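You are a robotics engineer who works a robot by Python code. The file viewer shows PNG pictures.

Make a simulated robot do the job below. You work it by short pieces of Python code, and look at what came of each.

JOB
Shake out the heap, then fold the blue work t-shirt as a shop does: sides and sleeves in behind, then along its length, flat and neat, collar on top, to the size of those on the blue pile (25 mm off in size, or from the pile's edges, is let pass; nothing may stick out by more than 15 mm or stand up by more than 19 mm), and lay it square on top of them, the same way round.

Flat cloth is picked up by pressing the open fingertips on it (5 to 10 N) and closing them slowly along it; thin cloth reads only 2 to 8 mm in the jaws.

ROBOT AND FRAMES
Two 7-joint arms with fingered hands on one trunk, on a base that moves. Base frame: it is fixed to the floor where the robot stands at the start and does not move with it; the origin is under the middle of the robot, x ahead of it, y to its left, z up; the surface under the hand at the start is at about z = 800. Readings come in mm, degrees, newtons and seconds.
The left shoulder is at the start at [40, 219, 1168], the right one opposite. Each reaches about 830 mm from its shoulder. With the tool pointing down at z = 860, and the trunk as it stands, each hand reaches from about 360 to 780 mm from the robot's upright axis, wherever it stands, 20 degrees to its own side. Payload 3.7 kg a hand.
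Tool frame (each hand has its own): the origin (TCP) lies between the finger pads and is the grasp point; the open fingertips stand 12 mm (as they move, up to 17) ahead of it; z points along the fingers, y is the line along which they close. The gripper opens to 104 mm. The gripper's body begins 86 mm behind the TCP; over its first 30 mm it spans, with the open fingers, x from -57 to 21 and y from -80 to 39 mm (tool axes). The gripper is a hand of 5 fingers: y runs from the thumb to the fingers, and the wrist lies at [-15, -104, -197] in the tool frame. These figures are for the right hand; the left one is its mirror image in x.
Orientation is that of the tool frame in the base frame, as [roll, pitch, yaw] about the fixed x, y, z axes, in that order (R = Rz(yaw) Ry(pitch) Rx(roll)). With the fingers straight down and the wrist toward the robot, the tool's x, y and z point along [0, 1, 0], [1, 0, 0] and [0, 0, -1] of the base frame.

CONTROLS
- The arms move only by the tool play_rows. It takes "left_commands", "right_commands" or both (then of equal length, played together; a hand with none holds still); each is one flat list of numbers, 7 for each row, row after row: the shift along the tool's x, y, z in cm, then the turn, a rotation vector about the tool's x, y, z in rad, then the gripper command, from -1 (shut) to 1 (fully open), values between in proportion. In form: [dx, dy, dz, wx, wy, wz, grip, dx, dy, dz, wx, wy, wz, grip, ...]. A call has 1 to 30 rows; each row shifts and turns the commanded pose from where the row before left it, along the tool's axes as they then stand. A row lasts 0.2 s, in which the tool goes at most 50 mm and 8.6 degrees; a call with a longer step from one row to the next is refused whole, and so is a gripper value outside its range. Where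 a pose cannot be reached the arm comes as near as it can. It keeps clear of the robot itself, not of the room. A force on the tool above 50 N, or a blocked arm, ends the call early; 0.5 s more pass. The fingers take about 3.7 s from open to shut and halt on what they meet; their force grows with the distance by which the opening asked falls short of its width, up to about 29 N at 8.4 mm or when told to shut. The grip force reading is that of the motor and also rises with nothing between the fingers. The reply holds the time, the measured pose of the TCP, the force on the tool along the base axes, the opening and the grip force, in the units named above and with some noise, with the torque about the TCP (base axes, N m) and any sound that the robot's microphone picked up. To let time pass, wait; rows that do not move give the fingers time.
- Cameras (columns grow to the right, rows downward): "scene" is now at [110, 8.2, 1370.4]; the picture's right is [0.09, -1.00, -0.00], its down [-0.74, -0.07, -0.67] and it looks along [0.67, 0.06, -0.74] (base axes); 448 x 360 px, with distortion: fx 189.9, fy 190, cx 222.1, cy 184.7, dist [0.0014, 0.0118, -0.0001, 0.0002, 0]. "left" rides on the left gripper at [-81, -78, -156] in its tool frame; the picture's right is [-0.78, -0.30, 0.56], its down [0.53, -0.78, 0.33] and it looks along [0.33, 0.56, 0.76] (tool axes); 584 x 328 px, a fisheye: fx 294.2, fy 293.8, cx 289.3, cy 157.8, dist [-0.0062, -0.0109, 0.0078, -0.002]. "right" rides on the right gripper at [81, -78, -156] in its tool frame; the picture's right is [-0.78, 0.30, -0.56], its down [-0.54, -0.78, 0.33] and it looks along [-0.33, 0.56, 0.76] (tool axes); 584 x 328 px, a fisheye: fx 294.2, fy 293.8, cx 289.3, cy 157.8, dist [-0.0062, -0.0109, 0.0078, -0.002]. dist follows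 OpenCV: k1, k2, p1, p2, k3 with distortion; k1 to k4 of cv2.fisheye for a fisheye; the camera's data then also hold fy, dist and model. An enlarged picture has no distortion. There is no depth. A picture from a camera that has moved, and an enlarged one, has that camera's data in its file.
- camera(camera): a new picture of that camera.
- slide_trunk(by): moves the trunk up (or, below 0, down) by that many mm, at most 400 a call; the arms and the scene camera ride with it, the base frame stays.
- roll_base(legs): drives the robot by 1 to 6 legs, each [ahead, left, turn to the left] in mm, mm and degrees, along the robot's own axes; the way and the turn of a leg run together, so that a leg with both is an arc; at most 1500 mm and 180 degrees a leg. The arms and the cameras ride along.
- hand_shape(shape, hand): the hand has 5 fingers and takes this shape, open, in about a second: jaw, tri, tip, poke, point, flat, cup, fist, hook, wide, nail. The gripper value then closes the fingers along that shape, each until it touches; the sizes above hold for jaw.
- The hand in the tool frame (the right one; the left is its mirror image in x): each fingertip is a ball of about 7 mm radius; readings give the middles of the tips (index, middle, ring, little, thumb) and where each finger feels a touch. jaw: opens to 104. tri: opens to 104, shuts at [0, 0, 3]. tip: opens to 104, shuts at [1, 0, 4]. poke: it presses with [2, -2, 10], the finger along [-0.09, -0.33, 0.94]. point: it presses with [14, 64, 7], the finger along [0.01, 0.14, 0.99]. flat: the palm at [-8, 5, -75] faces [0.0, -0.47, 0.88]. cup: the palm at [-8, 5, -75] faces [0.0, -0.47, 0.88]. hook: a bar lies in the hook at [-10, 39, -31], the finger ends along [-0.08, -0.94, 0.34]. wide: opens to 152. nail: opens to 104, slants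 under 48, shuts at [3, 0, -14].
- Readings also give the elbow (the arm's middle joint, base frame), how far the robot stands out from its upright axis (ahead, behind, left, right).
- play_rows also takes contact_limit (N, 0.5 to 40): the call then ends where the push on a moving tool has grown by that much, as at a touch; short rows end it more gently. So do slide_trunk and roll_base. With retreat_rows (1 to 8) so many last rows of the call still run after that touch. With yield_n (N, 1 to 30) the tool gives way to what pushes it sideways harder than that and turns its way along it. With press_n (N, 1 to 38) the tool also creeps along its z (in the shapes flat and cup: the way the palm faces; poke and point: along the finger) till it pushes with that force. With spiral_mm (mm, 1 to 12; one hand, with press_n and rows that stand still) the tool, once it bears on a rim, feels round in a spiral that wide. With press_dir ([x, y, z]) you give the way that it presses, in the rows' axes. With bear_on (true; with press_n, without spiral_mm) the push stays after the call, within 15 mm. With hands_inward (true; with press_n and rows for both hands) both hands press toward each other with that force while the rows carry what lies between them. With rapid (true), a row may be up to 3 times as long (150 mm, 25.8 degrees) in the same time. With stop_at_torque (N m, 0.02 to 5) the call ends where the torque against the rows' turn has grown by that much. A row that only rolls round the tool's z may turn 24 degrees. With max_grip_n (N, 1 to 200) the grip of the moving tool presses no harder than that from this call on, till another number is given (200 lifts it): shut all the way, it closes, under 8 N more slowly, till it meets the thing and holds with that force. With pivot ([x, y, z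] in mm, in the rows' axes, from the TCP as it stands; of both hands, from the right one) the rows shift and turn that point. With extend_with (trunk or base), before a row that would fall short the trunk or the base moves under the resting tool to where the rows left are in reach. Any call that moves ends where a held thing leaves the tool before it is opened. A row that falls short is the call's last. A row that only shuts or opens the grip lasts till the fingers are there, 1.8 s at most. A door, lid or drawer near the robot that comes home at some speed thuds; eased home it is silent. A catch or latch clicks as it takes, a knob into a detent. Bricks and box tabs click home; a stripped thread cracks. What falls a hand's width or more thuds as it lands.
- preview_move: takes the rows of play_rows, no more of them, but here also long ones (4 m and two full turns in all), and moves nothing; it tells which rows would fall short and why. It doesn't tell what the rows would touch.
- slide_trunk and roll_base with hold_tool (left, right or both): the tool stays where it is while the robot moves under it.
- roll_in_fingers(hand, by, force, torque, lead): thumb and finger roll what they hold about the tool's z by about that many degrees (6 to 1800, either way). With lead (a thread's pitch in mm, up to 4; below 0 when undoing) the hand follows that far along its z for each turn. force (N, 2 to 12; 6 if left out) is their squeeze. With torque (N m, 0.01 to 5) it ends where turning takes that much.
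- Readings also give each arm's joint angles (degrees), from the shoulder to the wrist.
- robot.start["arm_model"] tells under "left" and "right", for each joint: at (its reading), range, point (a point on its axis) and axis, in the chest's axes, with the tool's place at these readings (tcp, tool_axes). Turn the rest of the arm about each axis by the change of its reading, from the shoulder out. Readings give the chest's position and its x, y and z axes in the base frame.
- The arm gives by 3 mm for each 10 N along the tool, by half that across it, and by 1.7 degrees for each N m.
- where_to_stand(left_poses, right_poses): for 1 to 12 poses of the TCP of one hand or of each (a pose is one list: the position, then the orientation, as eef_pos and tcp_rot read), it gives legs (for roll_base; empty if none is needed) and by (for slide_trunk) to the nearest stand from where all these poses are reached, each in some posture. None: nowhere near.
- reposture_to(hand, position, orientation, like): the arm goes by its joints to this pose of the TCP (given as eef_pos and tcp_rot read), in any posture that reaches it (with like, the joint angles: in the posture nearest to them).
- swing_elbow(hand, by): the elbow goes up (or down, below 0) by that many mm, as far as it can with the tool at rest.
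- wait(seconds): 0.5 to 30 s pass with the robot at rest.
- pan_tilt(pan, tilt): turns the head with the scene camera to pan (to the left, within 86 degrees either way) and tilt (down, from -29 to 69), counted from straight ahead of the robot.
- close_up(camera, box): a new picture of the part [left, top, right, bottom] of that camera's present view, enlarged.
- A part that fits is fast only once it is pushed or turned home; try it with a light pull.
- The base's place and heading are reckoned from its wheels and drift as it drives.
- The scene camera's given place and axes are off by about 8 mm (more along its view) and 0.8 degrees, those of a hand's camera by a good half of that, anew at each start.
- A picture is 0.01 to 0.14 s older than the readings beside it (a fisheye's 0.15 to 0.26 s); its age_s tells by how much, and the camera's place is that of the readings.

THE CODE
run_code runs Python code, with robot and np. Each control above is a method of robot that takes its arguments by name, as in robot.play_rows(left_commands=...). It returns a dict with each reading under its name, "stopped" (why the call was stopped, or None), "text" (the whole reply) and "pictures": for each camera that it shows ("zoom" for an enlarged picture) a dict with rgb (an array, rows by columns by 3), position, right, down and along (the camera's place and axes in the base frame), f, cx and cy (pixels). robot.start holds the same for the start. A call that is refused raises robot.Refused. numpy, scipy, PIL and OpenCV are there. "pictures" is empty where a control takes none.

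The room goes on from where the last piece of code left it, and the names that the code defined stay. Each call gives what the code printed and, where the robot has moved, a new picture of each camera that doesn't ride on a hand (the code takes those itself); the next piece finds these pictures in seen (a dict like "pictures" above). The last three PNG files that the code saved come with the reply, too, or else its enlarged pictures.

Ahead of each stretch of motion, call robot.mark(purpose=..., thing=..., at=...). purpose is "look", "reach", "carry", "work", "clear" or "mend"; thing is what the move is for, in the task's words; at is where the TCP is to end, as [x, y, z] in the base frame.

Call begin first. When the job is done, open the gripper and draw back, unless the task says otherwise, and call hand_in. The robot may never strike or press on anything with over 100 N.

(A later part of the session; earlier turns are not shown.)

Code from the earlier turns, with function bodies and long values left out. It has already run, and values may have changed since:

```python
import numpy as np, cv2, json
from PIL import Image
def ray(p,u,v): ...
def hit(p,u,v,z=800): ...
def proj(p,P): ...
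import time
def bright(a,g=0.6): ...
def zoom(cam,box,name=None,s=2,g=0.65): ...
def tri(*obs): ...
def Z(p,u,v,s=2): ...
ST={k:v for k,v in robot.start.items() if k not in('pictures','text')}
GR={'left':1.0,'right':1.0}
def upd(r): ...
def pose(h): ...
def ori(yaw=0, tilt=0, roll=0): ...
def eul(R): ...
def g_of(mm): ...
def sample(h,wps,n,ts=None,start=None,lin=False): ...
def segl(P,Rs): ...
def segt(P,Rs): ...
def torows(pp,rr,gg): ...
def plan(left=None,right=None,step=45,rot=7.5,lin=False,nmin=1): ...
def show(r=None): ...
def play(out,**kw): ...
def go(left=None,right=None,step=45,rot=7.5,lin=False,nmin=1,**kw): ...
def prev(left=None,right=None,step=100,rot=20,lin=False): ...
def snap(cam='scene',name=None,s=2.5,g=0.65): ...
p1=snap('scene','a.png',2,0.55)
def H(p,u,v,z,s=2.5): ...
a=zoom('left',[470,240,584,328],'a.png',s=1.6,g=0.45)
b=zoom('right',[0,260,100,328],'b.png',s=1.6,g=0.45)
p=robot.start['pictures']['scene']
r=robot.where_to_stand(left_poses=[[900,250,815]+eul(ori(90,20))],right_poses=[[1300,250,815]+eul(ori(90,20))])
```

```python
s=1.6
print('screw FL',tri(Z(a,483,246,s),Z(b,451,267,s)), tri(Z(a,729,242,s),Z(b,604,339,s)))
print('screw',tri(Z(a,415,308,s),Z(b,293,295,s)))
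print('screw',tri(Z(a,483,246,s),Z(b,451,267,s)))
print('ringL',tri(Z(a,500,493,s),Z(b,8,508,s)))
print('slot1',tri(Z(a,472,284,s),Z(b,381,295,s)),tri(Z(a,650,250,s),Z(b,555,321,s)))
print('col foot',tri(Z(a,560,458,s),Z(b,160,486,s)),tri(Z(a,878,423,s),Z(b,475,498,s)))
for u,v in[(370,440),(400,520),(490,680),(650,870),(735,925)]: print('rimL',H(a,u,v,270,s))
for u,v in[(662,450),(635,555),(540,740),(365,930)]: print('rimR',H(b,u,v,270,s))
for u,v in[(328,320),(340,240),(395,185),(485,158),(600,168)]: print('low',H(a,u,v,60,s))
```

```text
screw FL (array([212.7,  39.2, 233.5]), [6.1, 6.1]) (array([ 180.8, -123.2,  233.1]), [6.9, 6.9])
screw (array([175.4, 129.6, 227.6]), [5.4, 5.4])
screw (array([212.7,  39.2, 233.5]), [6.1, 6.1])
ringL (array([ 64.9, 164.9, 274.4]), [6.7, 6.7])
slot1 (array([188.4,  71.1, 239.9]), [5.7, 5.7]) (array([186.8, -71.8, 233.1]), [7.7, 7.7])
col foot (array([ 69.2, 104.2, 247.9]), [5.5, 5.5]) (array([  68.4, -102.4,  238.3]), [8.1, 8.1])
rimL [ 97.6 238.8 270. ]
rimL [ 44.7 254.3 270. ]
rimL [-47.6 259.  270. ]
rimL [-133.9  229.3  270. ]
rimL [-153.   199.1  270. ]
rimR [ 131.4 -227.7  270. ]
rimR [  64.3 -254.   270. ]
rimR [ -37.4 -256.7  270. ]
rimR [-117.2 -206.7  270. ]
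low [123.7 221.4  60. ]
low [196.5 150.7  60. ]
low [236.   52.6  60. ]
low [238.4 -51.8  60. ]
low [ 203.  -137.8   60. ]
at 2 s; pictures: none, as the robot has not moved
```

```python
def legs_to(pts,start=None):
    x,y,h=start if start is not None else ST['robot x, y, heading'];L=[]
    for X,Y,Hh in pts:
        th=np.radians(Hh-h);c,s=np.cos(np.radians(h)),np.sin(np.radians(h))
        d=np.array([c*(X-x)+s*(Y-y),-s*(X-x)+c*(Y-y)])
        if abs(th)>1e-4:
            V=np.array([[np.sin(th),-(1-np.cos(th))],[1-np.cos(th),np.sin(th)]])/th;d=np.linalg.solve(V,d)
        L.append([float(d[0]),float(d[1]),float(Hh-h)]);x,y,h=X,Y,Hh
    return L
robot.mark(purpose='reach',thing='heap (blue work t-shirt)',at=[520,-120,1028])
upd(robot.pan_tilt(pan=0,tilt=50))
L=legs_to([(50,-585,-27)]);print(L)
r=upd(robot.roll_base(legs=L));show()
p1=snap('scene','a.png',2,0.55)
```

```text
[[188.78883950793835, -559.3961071392166, -27.1]]
L p=[ 645.4 -623.1 1027.4] rot=[-179.5    0.2   62.5] F=[ 0.   0.2 -0.1] open=103.6 gf=0.0 elbow=[ 447.9 -443.8  980.9]
   q=[  48.3   16.9   -7.   106.5   20.1 -115.    12.5]
R p=[ 513.8 -999.1 1068.2] rot=[179.7  -0.3  62.8] F=[0.4 0.4 0.2] open=103.7 gf=0.0 elbow=[  168.1 -1065.   1135.8]
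   q=[  81.1   31.8  -57.9   90.6 -127.8   92.6 -133.4]
t=7.5 base=[54.2, -589.1, -27.3] chest=[59.9, -591.8, 1168.0] out=[670.0, 340.0, 370.0, 450.0] head=[0.0, 50.1] stopped=None
at 7 s; pictures: scene, a.png
```

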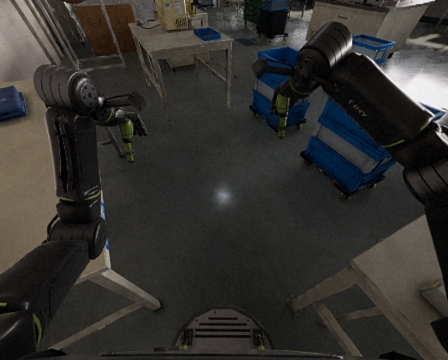

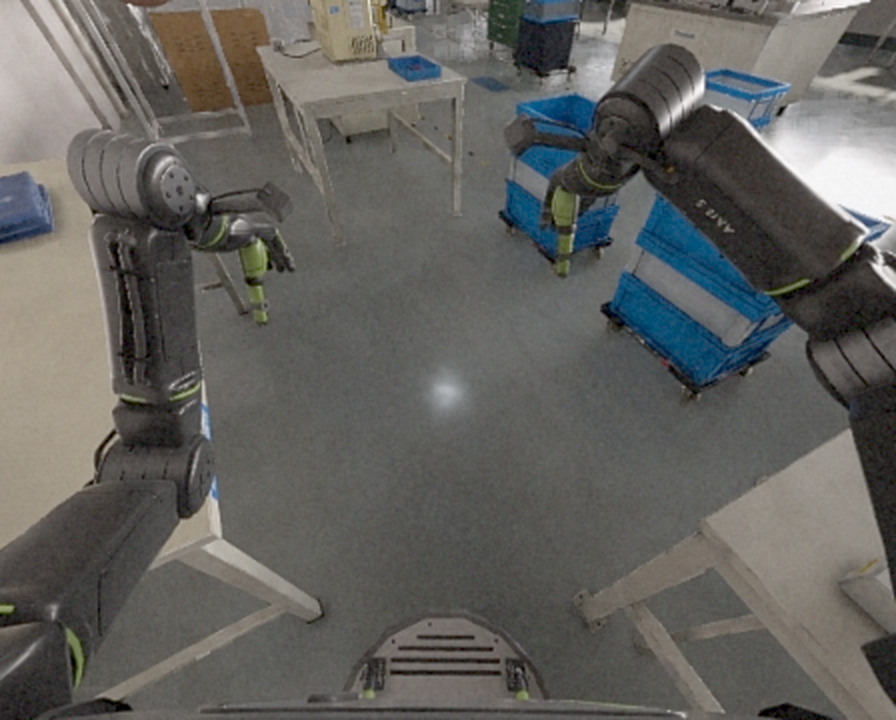

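```python
print(H(p1,322,606,0,2),H(p1,575,598,0,2),H(p1,220,537,800,2),H(p1,703,522,800,2))
L=legs_to([(560,-850,-27),(760,-690,90)]);print(L)
r=upd(robot.roll_base(legs=L));show()
p1=snap('scene','a.png',2.5,0.6)
```

```text
[ 496.5 -391.3    0. ] [  155.8 -1097.3     0. ] [ 444.  -431.6  800. ] [  144.8 -1056.6   800. ]
[[569.1233436488801, -1.3452555138167601, 0.3000000000000007], [304.3123860983277, 38.22673846793032, 117.0]]
L p=[ 514.7 -157.5 1027.6] rot=[-179.6    0.2 -179.3] F=[0.2 0.2 0.3] open=103.6 gf=0.0 elbow=[ 450.  -415.9  981. ]
   q=[  48.3   16.9   -7.   106.6   20.1 -115.1   12.5]
R p=[ 908.   -95.4 1068.5] rot=[ 179.6   -0.3 -179. ] F=[-0.1  0.3  0.5] open=103.7 gf=0.0 elbow=[1130. -368. 1136.]
   q=[  81.1   31.8  -57.9   90.7 -127.8   92.7 -133.3]
t=16.3 base=[765.1, -688.2, 90.8] chest=[763.8, -687.6, 1168.0] out=[670.0, 340.0, 370.0, 450.0] head=[0.0, 50.1] stopped=None
at 16 s; pictures: scene, a.png
```

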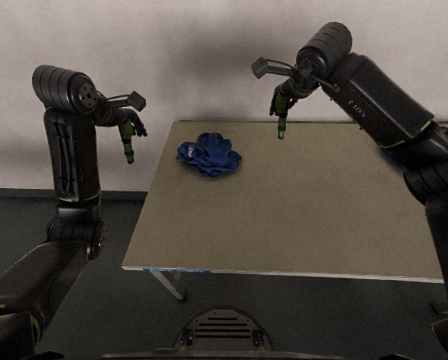

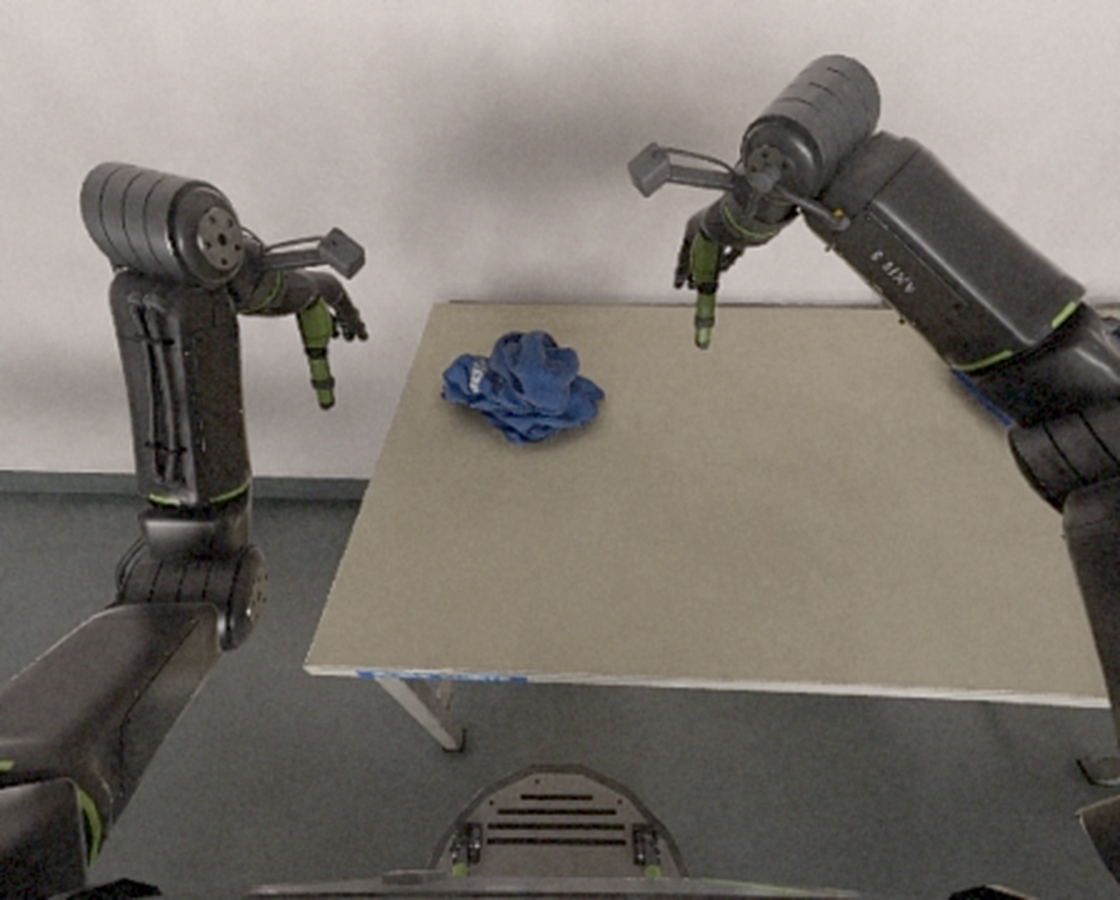

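```python
for n,(u,v) in dict(NL=(305,664),N2=(1108,696),FL=(436,303),F2=(890,309)).items(): print(n,H(p1,u,v,800))
def look_at(cam,P,rad,name=None,s=2,g=0.65):
    p=robot.camera(camera=cam)['pictures'][cam];P=np.array(P,float)
    c=proj(p,P)[0];d=np.linalg.norm(P-p['position']);h,w=p['rgb'].shape[:2]
    pts=proj(p,[P+rad*np.array(v) for v in[(1,0,0),(-1,0,0),(0,1,0),(0,-1,0),(0,0,.5),(0,0,-.5)]])
    lo=np.clip(pts.min(0),0,[w-8,h-8]);hi=np.clip(pts.max(0),8,[w,h])
    return zoom(cam,[lo[0],lo[1],hi[0],hi[1]],name,s,g)
zl=look_at('left',[600,40,830],150,'a.png',1.7)
zr=look_at('right',[600,40,830],150,'b.png',1.7)
zs=look_at('scene',[600,40,830],150,'c.png',2)
```

```text
NL [ 471.9 -416.7  800. ]
N2 [1355.1 -430.4  800. ]
FL [489.  330.4 800. ]
F2 [1451.5  319.4  800. ]
at 16 s; pictures: a.png, b.png, c.png
```

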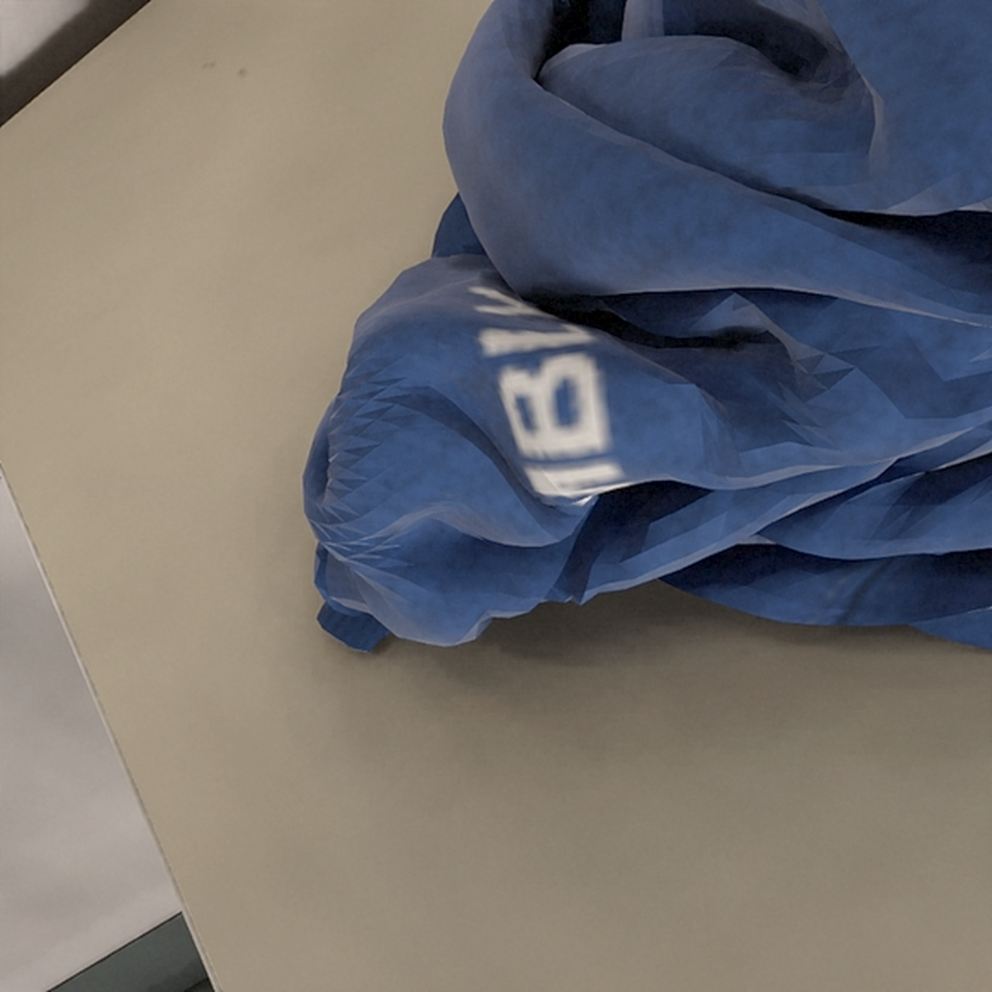

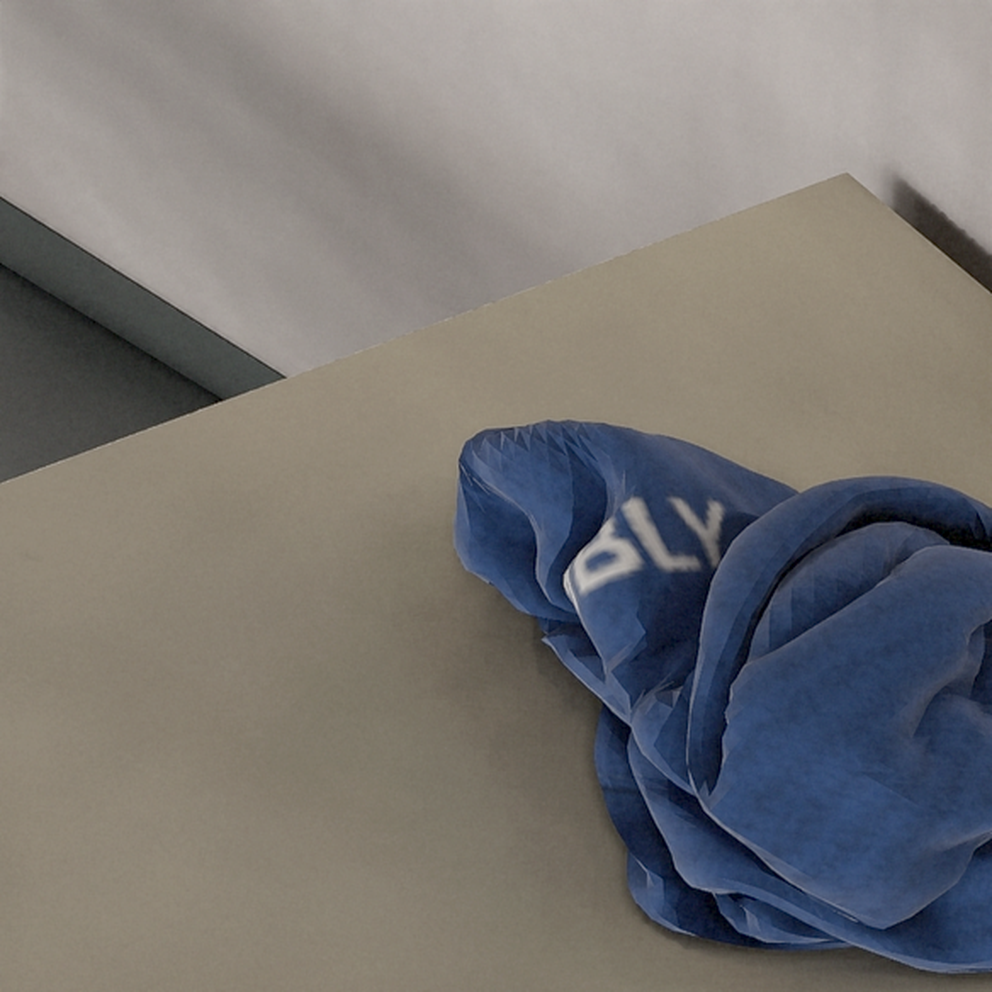

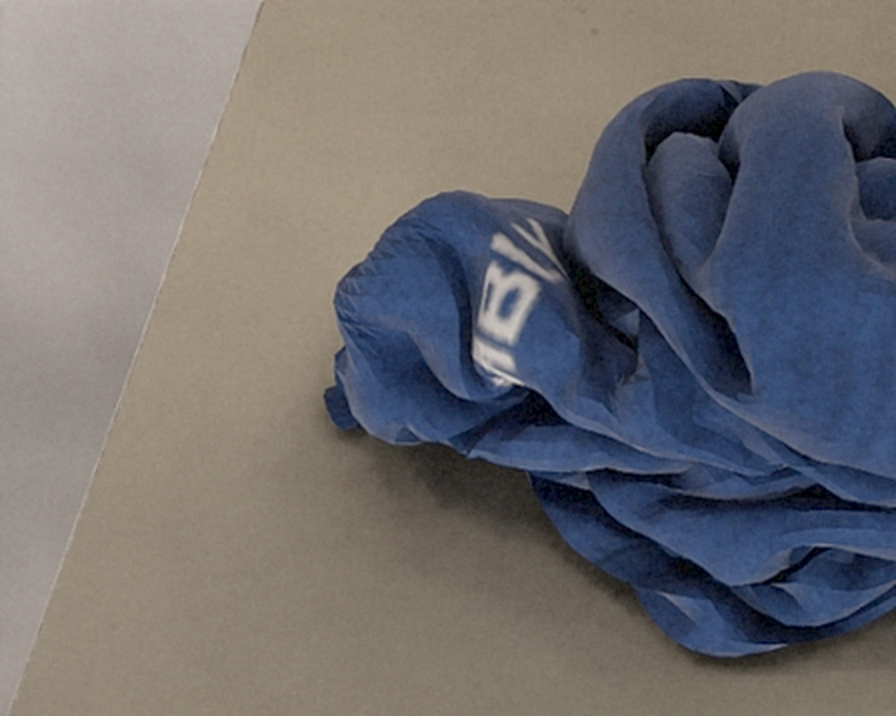

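```python
s=1.7
print('Ltop',tri(Z(zl,483,344,s),Z(zr,631,501,s),Z(zs,499,240)))
print('B',tri(Z(zl,555,407,s),Z(zr,608,553,s),Z(zs,510,303)))
print('lowtip',tri(Z(zl,320,622,s),Z(zs,326,395)))
print('corner',tri(Z(zl,582,603,s),Z(zr,543,640,s),Z(zs,468,457)))
print('top bulge',tri(Z(zl,335,400,s),Z(zr,525,428,s),Z(zs,375,252)))
print('table corner',H(zr,847,174,800,s))
```

```text
Ltop (array([621.5,  20.9, 885.7]), [2.2, 4.0, 3.0])
B (array([626.1,   3. , 875.6]), [3.1, 4.9, 2.8])
lowtip (array([549.1,  41.4, 798.8]), [1.9, 1.9])
corner (array([609. , -15.4, 826.1]), [2.9, 3.6, 2.1])
top bulge (array([584.9,  25.6, 883.6]), [5.7, 2.6, 6.5])
table corner [473.4 338.5 800. ]
at 16 s; pictures: none, as the robot has not moved
```

```python
robot.mark(purpose='reach',thing='collar of the blue work t-shirt',at=[568,62,815])
r=upd(robot.roll_base(legs=[[70,0,0]]))
prev(left=[([566,55,930],ori(75,5)),([568,62,810],ori(75,5))])
go(left=[([566,58,915],ori(75,5),1.0)]);show()
zl=look_at('left',[570,60,820],110,'a.png',1.7)
zs=look_at('scene',[570,60,850],130,'c.png',2)
```

```text
4 rows: every row is in reach
left fingertips at the last pose, as now bent (base frame): [[589.0, 115.0, 814.0], [573.0, 121.0, 813.0], [556.0, 126.0, 817.0], [541.0, 125.0, 836.0], [553.0, 4.0, 805.0]]
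L p=[566.5  56.7 916.9] rot=[174.9  -0.1 164.8] F=[0.  0.2 0.1] open=103.7 gf=0.0 elbow=[ 476.9 -327.1  992. ]
   q=[ 52.1  12.2 -16.6  68.4  25.9 -74.3  -4.1]
R p=[ 907.   -24.5 1068.6] rot=[ 179.6   -0.3 -179. ] F=[-0.1  0.4  0.2] open=103.7 gf=0.0 elbow=[1129.9 -297.9 1136. ]
   q=[  81.1   31.8  -57.9   90.7 -127.8   92.7 -133.3]
t=20.3 base=[762.3, -621.2, 90.6] chest=[762.7, -616.5, 1167.6] out=[760.0, 340.0, 340.0, 450.0] head=[0.0, 50.1] stopped=None
at 20 s; pictures: scene, a.png, c.png
```

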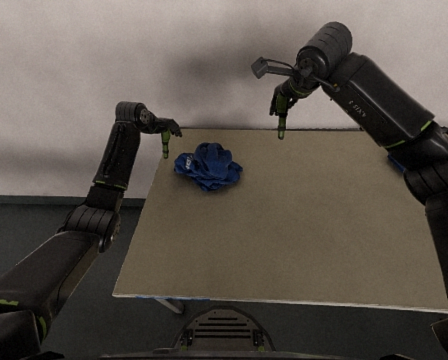

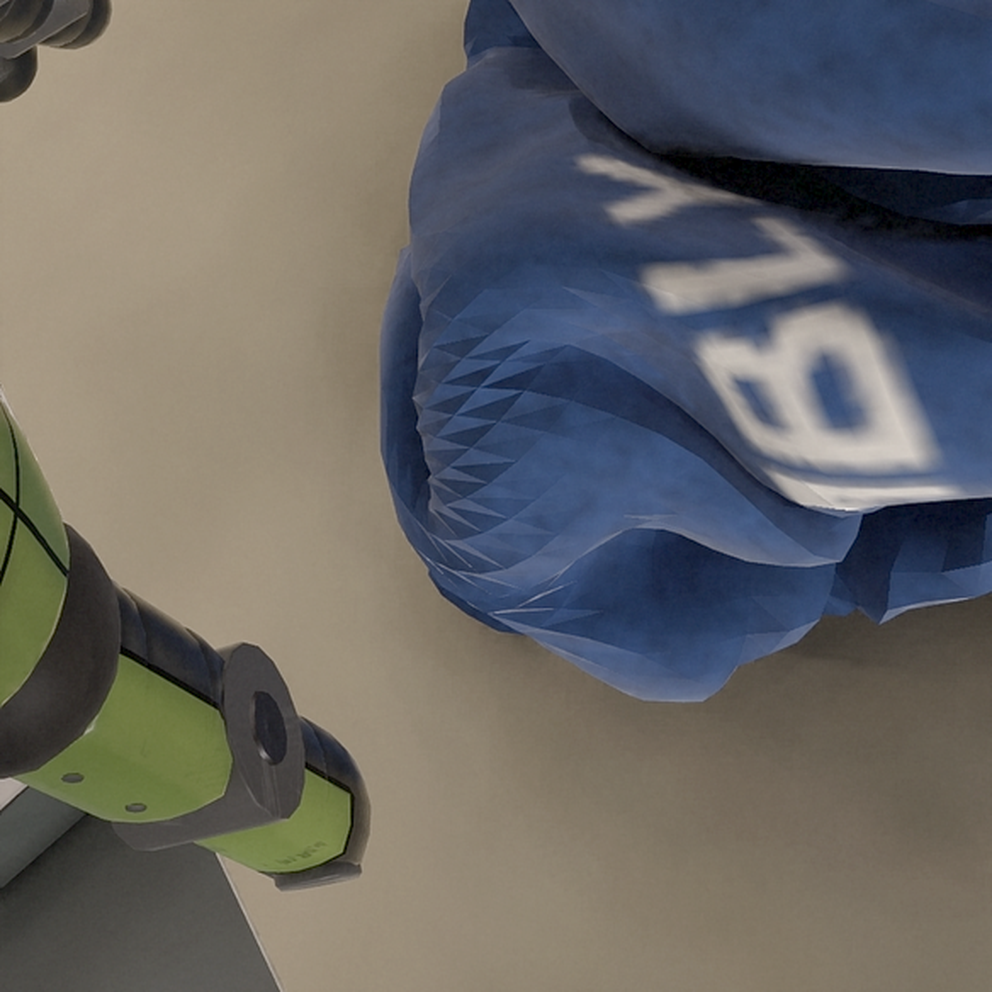

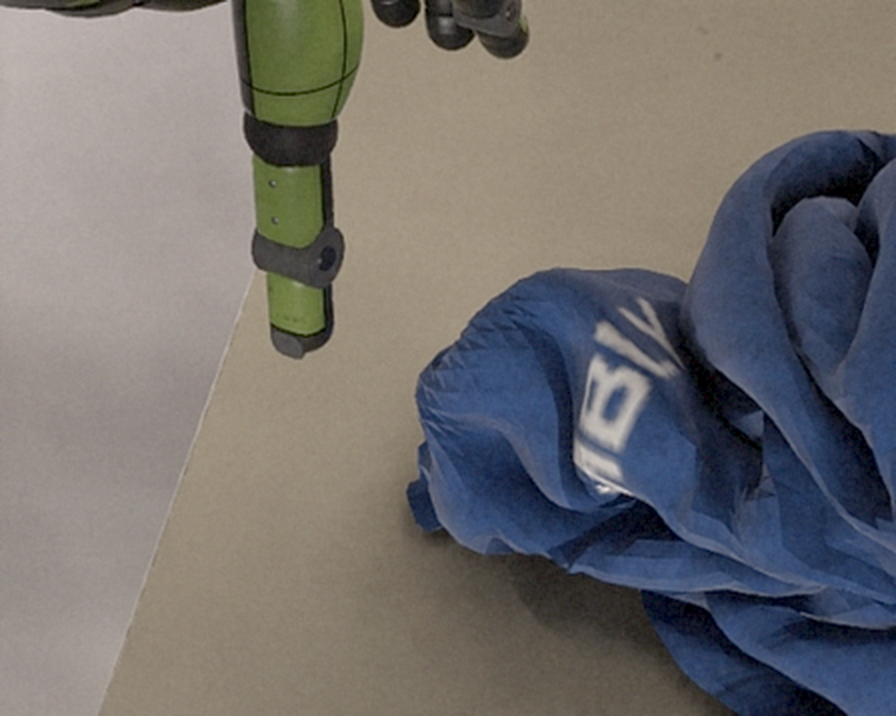

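```python
go(left=[([570,60,832],ori(72,1),1.0)])
r=go(left=[([570,60,800],None,1.0)],step=5,contact_limit=4);show()
print({k:v for k,v in r.items() if 'touch' in k or 'finger' in k})
zs=look_at('scene',[570,60,850],130,'c.png',2)
```

```text
STOPPED stopped in row 7 (left hand): the force on the tool changed by as much as was asked; the commanded pose now lies on the row's line, as far along as the tool got
L p=[570.4  61.7 808.6] rot=[179.    0.1 162.2] F=[-0.2  0.3  1.2] open=103.9 gf=0.0 elbow=[ 487.  -330.   985.1]
   q=[ 50.8  10.8 -21.6  51.1  30.1 -60.1 -10.5]
R p=[ 906.8  -24.3 1068.4] rot=[ 179.7   -0.3 -179. ] F=[0.1 0.1 0.6] open=103.7 gf=0.0 elbow=[1129.  -298.  1136.1]
   q=[  81.1   31.8  -57.9   90.7 -127.8   92.7 -133.3]
t=23.3 base=[762.3, -621.2, 90.6] chest=[762.8, -616.5, 1167.6] out=[760.0, 340.0, 340.0, 450.0] head=[0.0, 50.1] stopped=stopped in row 7 (left hand): the force on the tool changed by as much as was asked; the commanded pose now lies on the row's line, as far along as the tool got
{'left_fingertips': [[-5.9, 58.0, 3.0], [10.8, 59.3, 4.4], [28.0, 59.6, -0.4], [43.0, 57.0, -19.2], [-0.3, -59.9, 2.2]], 'left_touch': [None, [8.1, 61.7, 12.1], None, None, [-0.2, -60.4, 8.9]], 'right_fingertips': [[5.5, 58.6, 2.7], [-11.5, 58.6, 3.6], [-27.7, 58.2, -0.4], [-42.6, 56.9, -19.1], [0.0, -58.9, 1.8]]}
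at 23 s; pictures: scene, c.png
```

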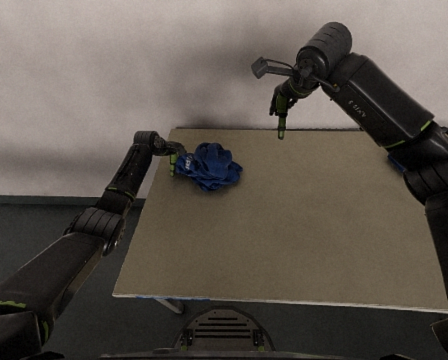

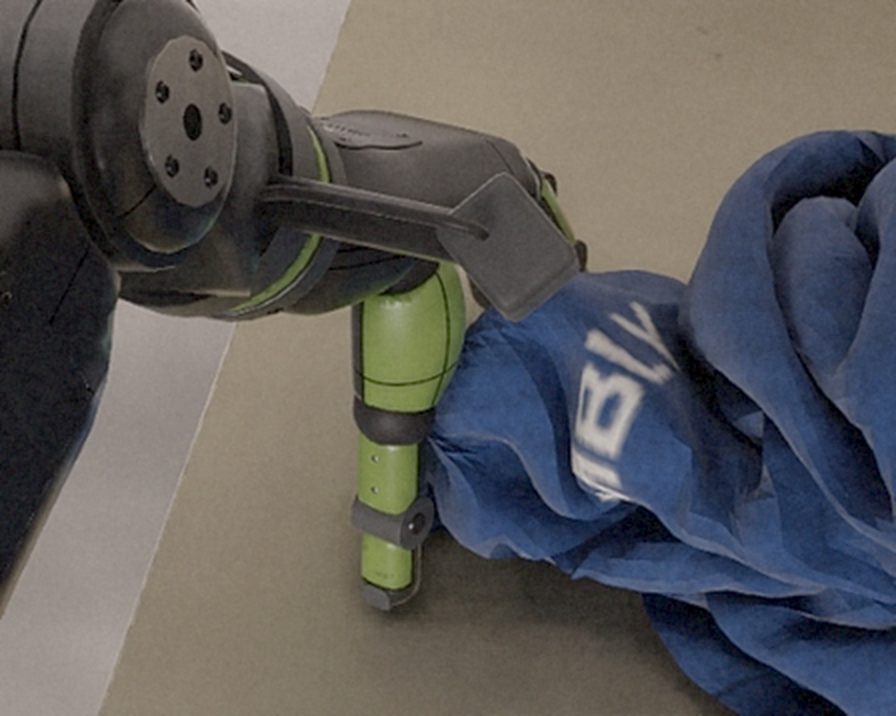

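```python
def pinch(hands,press=5,n=None,g1=-1.,extra=2,**kw):
    g0=max(GR[h] for h in hands)
    if n is None: n=int(np.ceil((g0-g1)/2*18))
    a={}
    for h in hands:
        gs=list(np.linspace(GR[h],g1,n+1)[1:])+[g1]*extra
        a[h+'_commands']=[float(x) for g in gs for x in(0,0,0,0,0,0,g)]
    if press: kw['press_n']=press
    r=upd(robot.play_rows(**a,**kw))
    for h in hands: GR[h]=g1
    return r
r=pinch(['left'],5);show();print(r.get('left_touch'),r['left_fingertips'])
zl=look_at('left',[570,60,820],110,'a.png',1.7)
```

```text
L p=[570.6  60.9 810. ] rot=[178.8   0.2 162.2] F=[ 0.9 -0.8  4.8] open=8.4 gf=28.9 elbow=[ 486.2 -330.9  984. ]
   q=[ 50.6  10.9 -21.4  51.4  30.2 -60.2 -10.5]
R p=[ 907.5  -24.7 1068.6] rot=[ 179.6   -0.3 -179. ] F=[-0.5  0.4  0.1] open=103.7 gf=0.0 elbow=[1129.  -298.  1136.1]
   q=[  81.1   31.7  -57.9   90.6 -127.8   92.6 -133.3]
t=33.4 base=[762.3, -621.2, 90.5] chest=[763.1, -617.3, 1167.7] out=[740.0, 340.0, 340.0, 450.0] head=[0.0, 50.1] stopped=None
[[-9.4, 14.8, 11.3], None, None, None, None] [[-5.1, 14.2, 4.1], [11.8, 10.3, 3.0], [26.9, 6.6, 0.1], [42.2, 8.9, -12.4], [-1.0, -3.8, -0.6]]
at 34 s; pictures: scene, a.png
```

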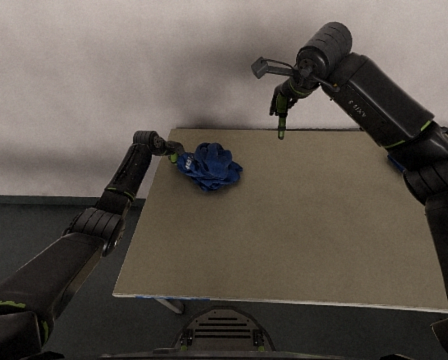

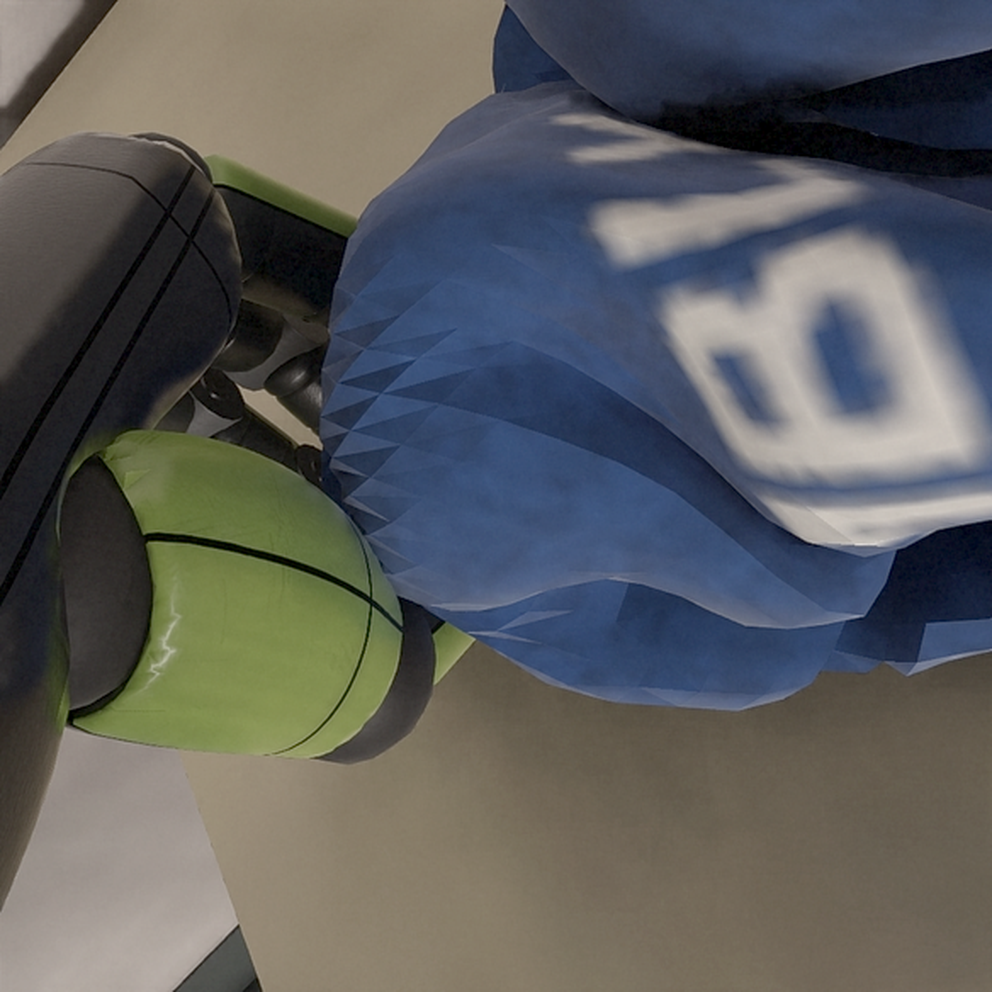

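```python
robot.mark(purpose='work',thing='heap: lift and shake out',at=[680,-50,1600])
W=[([585,50,950],ori(72,5)),([640,0,1250],ori(72,40)),([680,-50,1600],ori(72,72))]
prev(left=W)
go(left=W);show()
upd(robot.pan_tilt(pan=5,tilt=18))
p1=snap('scene','a.png',2.5,0.6)
```

```text
9 rows: every row is in reach
left fingertips at the last pose, as now bent (base frame): [[696.0, -46.0, 1607.0], [673.0, -39.0, 1606.0], [656.0, -39.0, 1602.0], [637.0, -44.0, 1607.0], [683.0, -51.0, 1593.0]]
L p=[ 681.2  -46.8 1597.7] rot=[108.6   0.  162.1] F=[-0.9  0.4 -0.9] open=2.8 gf=29.3 elbow=[ 480.  -300.1 1298. ]
   q=[111.5  12.5 -32.2  72.5  30.6 -60.7  26. ]
R p=[ 907.2  -24.  1068.3] rot=[ 179.7   -0.3 -179. ] F=[-0.1  0.1  0.3] open=103.7 gf=0.1 elbow=[1129.9 -297.9 1137. ]
   q=[  81.4   31.9  -58.4   90.5 -127.5   92.4 -133.2]
t=39.2 base=[762.3, -621.3, 90.6] chest=[762.8, -616.4, 1167.6] out=[670.0, 340.0, 350.0, 450.0] head=[0.0, 50.1] stopped=None
at 41 s; pictures: scene, a.png
```

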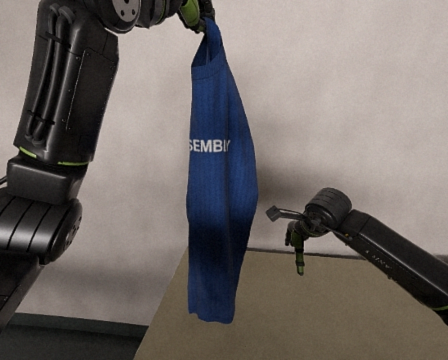

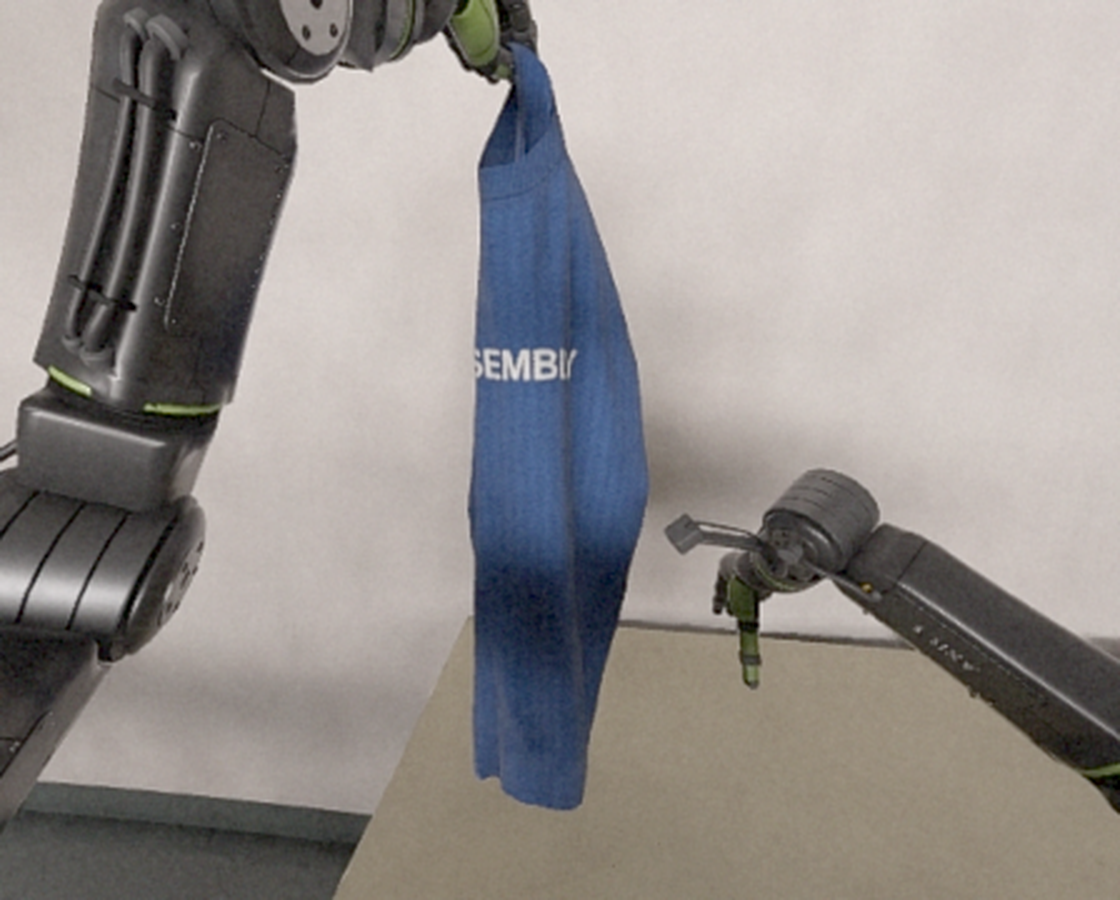

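```python
za=zoom('scene',[150,0,290,170],'a.png',2.4)
zb=zoom('scene',[150,160,290,335],'b.png',2.4)
pl=snap('left',None);pr=snap('right',None)
Image.fromarray(bright(np.vstack([pl['rgb'],pr['rgb']]))).resize((1168,1312),Image.LANCZOS).save('c.png')
```

```text
at 44 s; pictures: a.png, b.png, c.png
```

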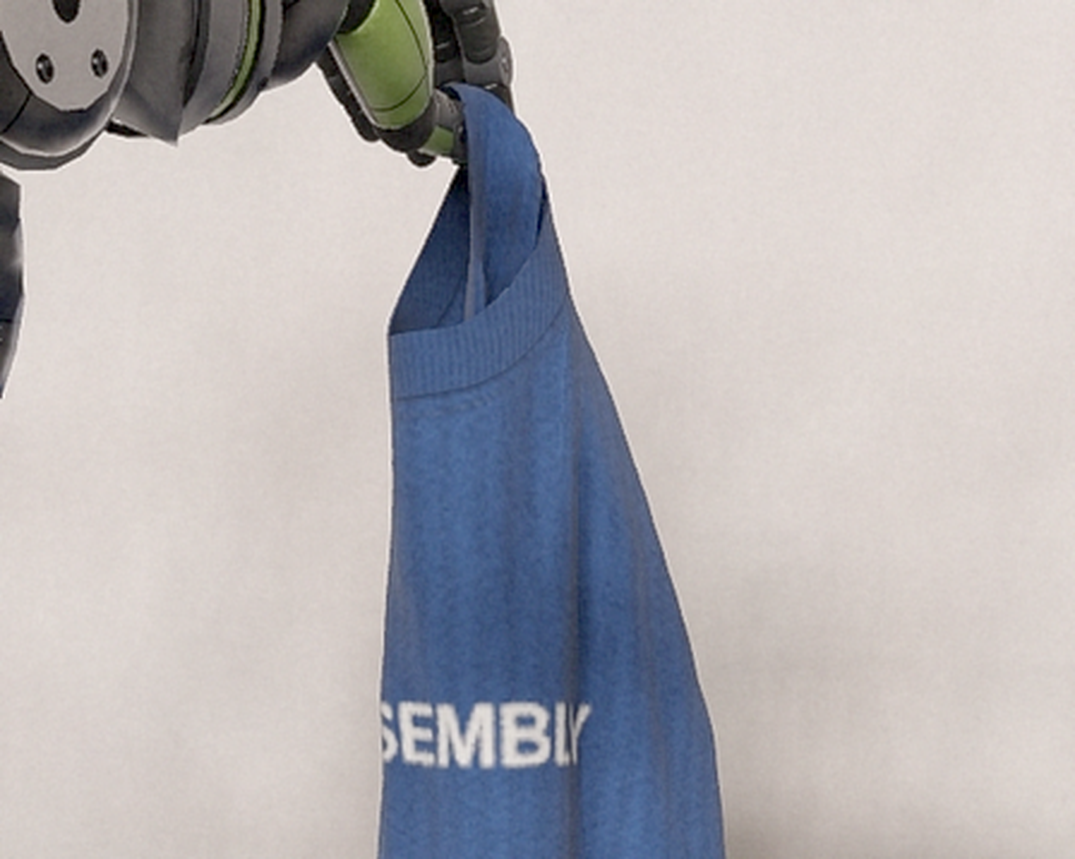

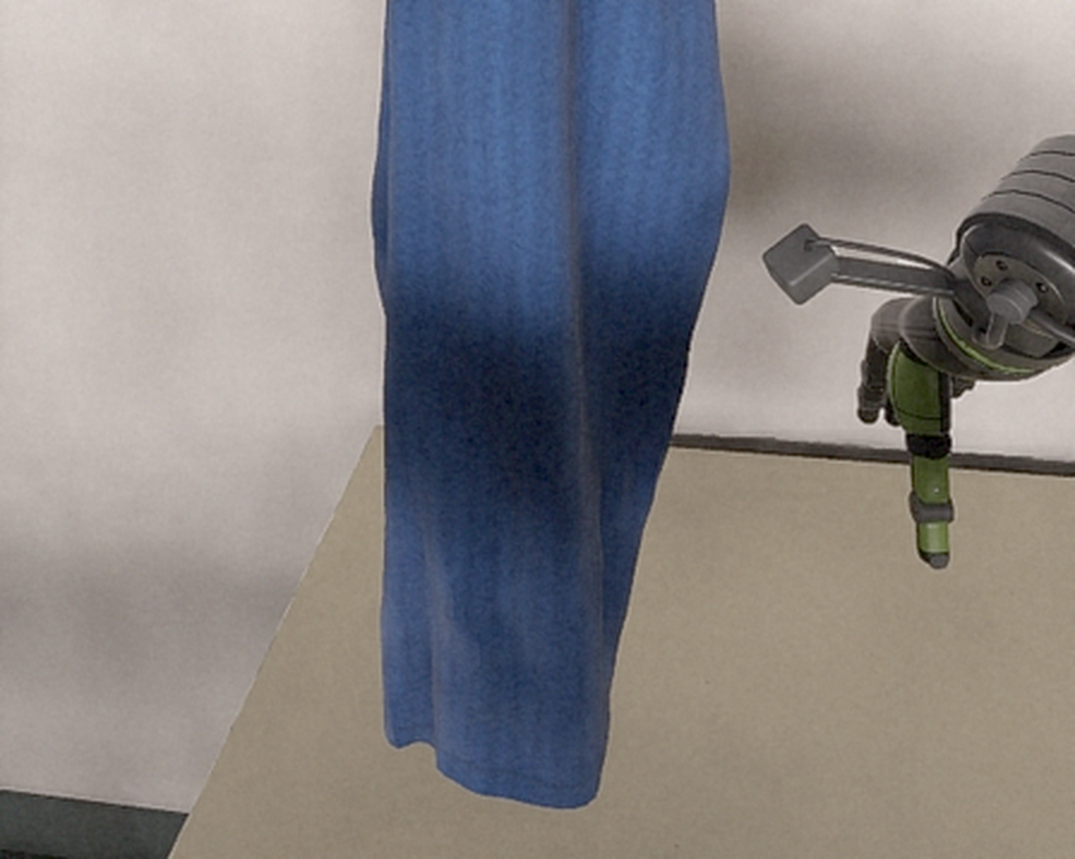

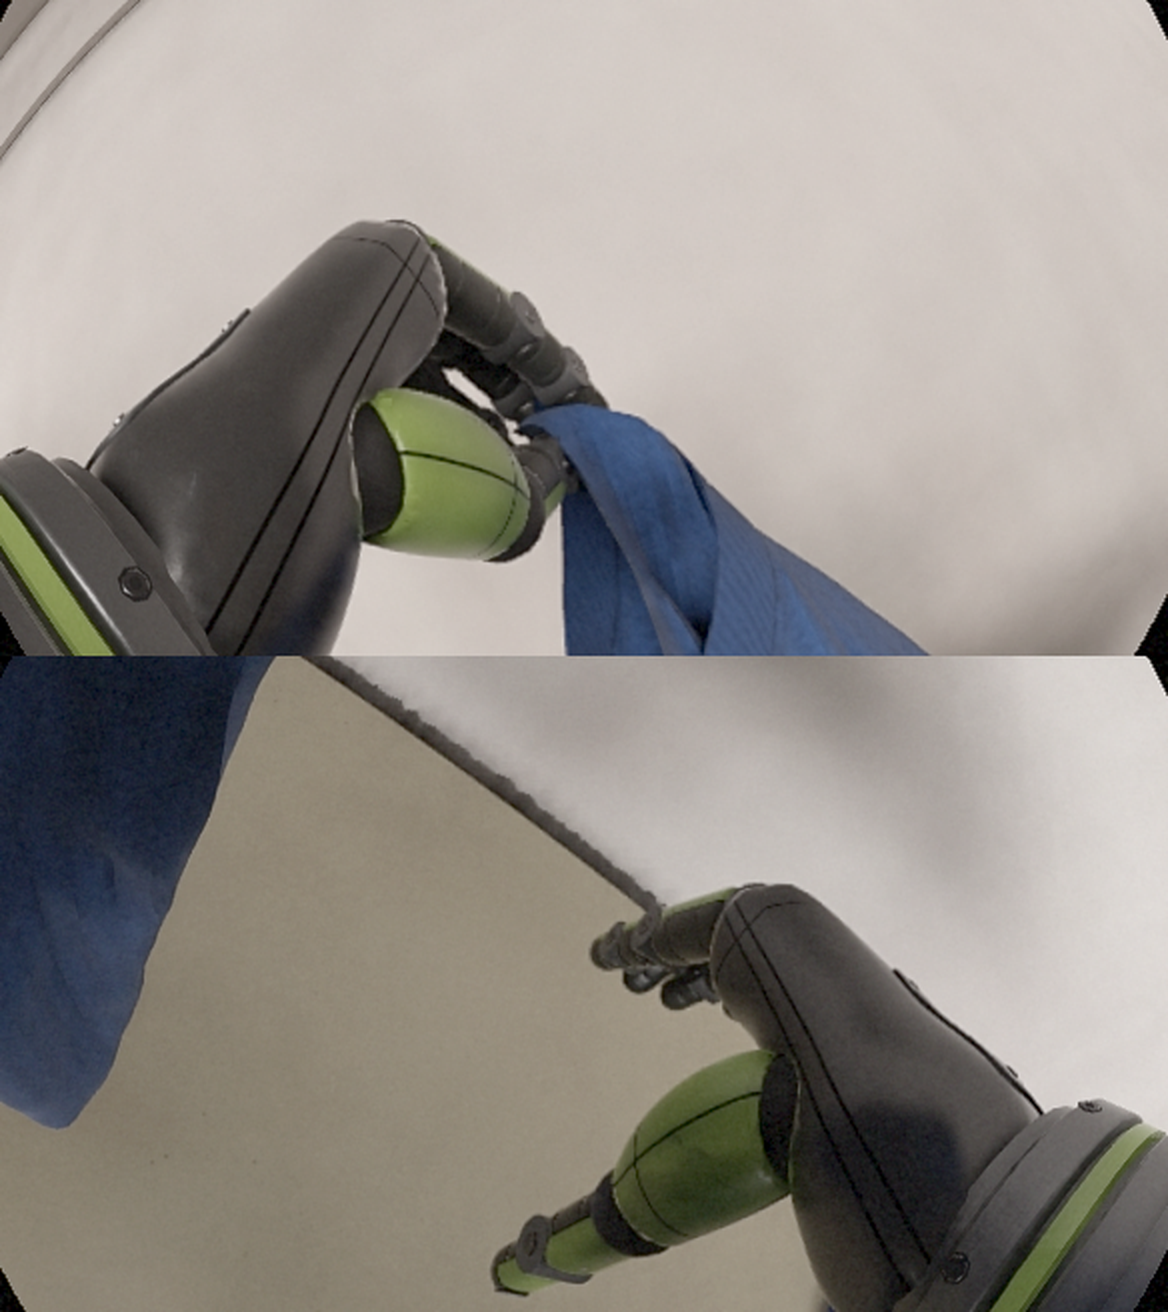

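```python
def onplane(p,u,v,axis,val,s=2.5):
    o,d=ray(p,(u+.5)/s-.5,(v+.5)/s-.5);return o+d*(val-o[axis])/d[axis]
for n,(u,v) in dict(hem=(560,808),hemL=(480,778),print_=(530,365),neck=(490,168),wide=(648,470)).items(): print(n,onplane(p1,u,v,1,-70))
robot.mark(purpose='work',thing='blue work t-shirt: turn its shoulder to the right hand',at=[700,-150,1600])
W=[([700,-150,1600],ori(10,72))]
prev(left=W)
go(left=W,rot=6);show()
time.sleep(1.5)
p1=snap('scene','a.png',2.5,0.6)
```

```text
hem [713.7 -70.  833.7]
hemL [615.  -70.  870.3]
print_ [ 685.9  -70.  1371. ]
neck [ 656.7  -70.  1524.1]
wide [ 794.9  -70.  1276.1]
4 rows: every row is in reach
left fingertips at the last pose, as now bent (base frame): [[706.0, -154.0, 1609.0], [705.0, -137.0, 1610.0], [695.0, -124.0, 1603.0], [681.0, -110.0, 1608.0], [696.0, -145.0, 1601.0]]
L p=[ 697.6 -150.1 1599.5] rot=[107.9   0.1  99.8] F=[-0.4  1.8 -0.6] open=2.4 gf=29.1 elbow=[ 491.9 -296.  1294. ]
   q=[110.    8.8  -5.4  50.2  98.8 -70.6 -21.5]
R p=[ 907.2  -24.4 1068.5] rot=[ 179.7   -0.3 -179. ] F=[-0.5  0.5  0.5] open=103.7 gf=0.0 elbow=[1129.9 -297.9 1137. ]
   q=[  81.4   31.9  -58.4   90.6 -127.5   92.4 -133.1]
t=47.0 base=[762.3, -621.2, 90.6] chest=[762.7, -616.4, 1167.6] out=[670.0, 340.0, 330.0, 450.0] head=[4.9, 18.0] stopped=None
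at 49 s; pictures: scene, a.png
```

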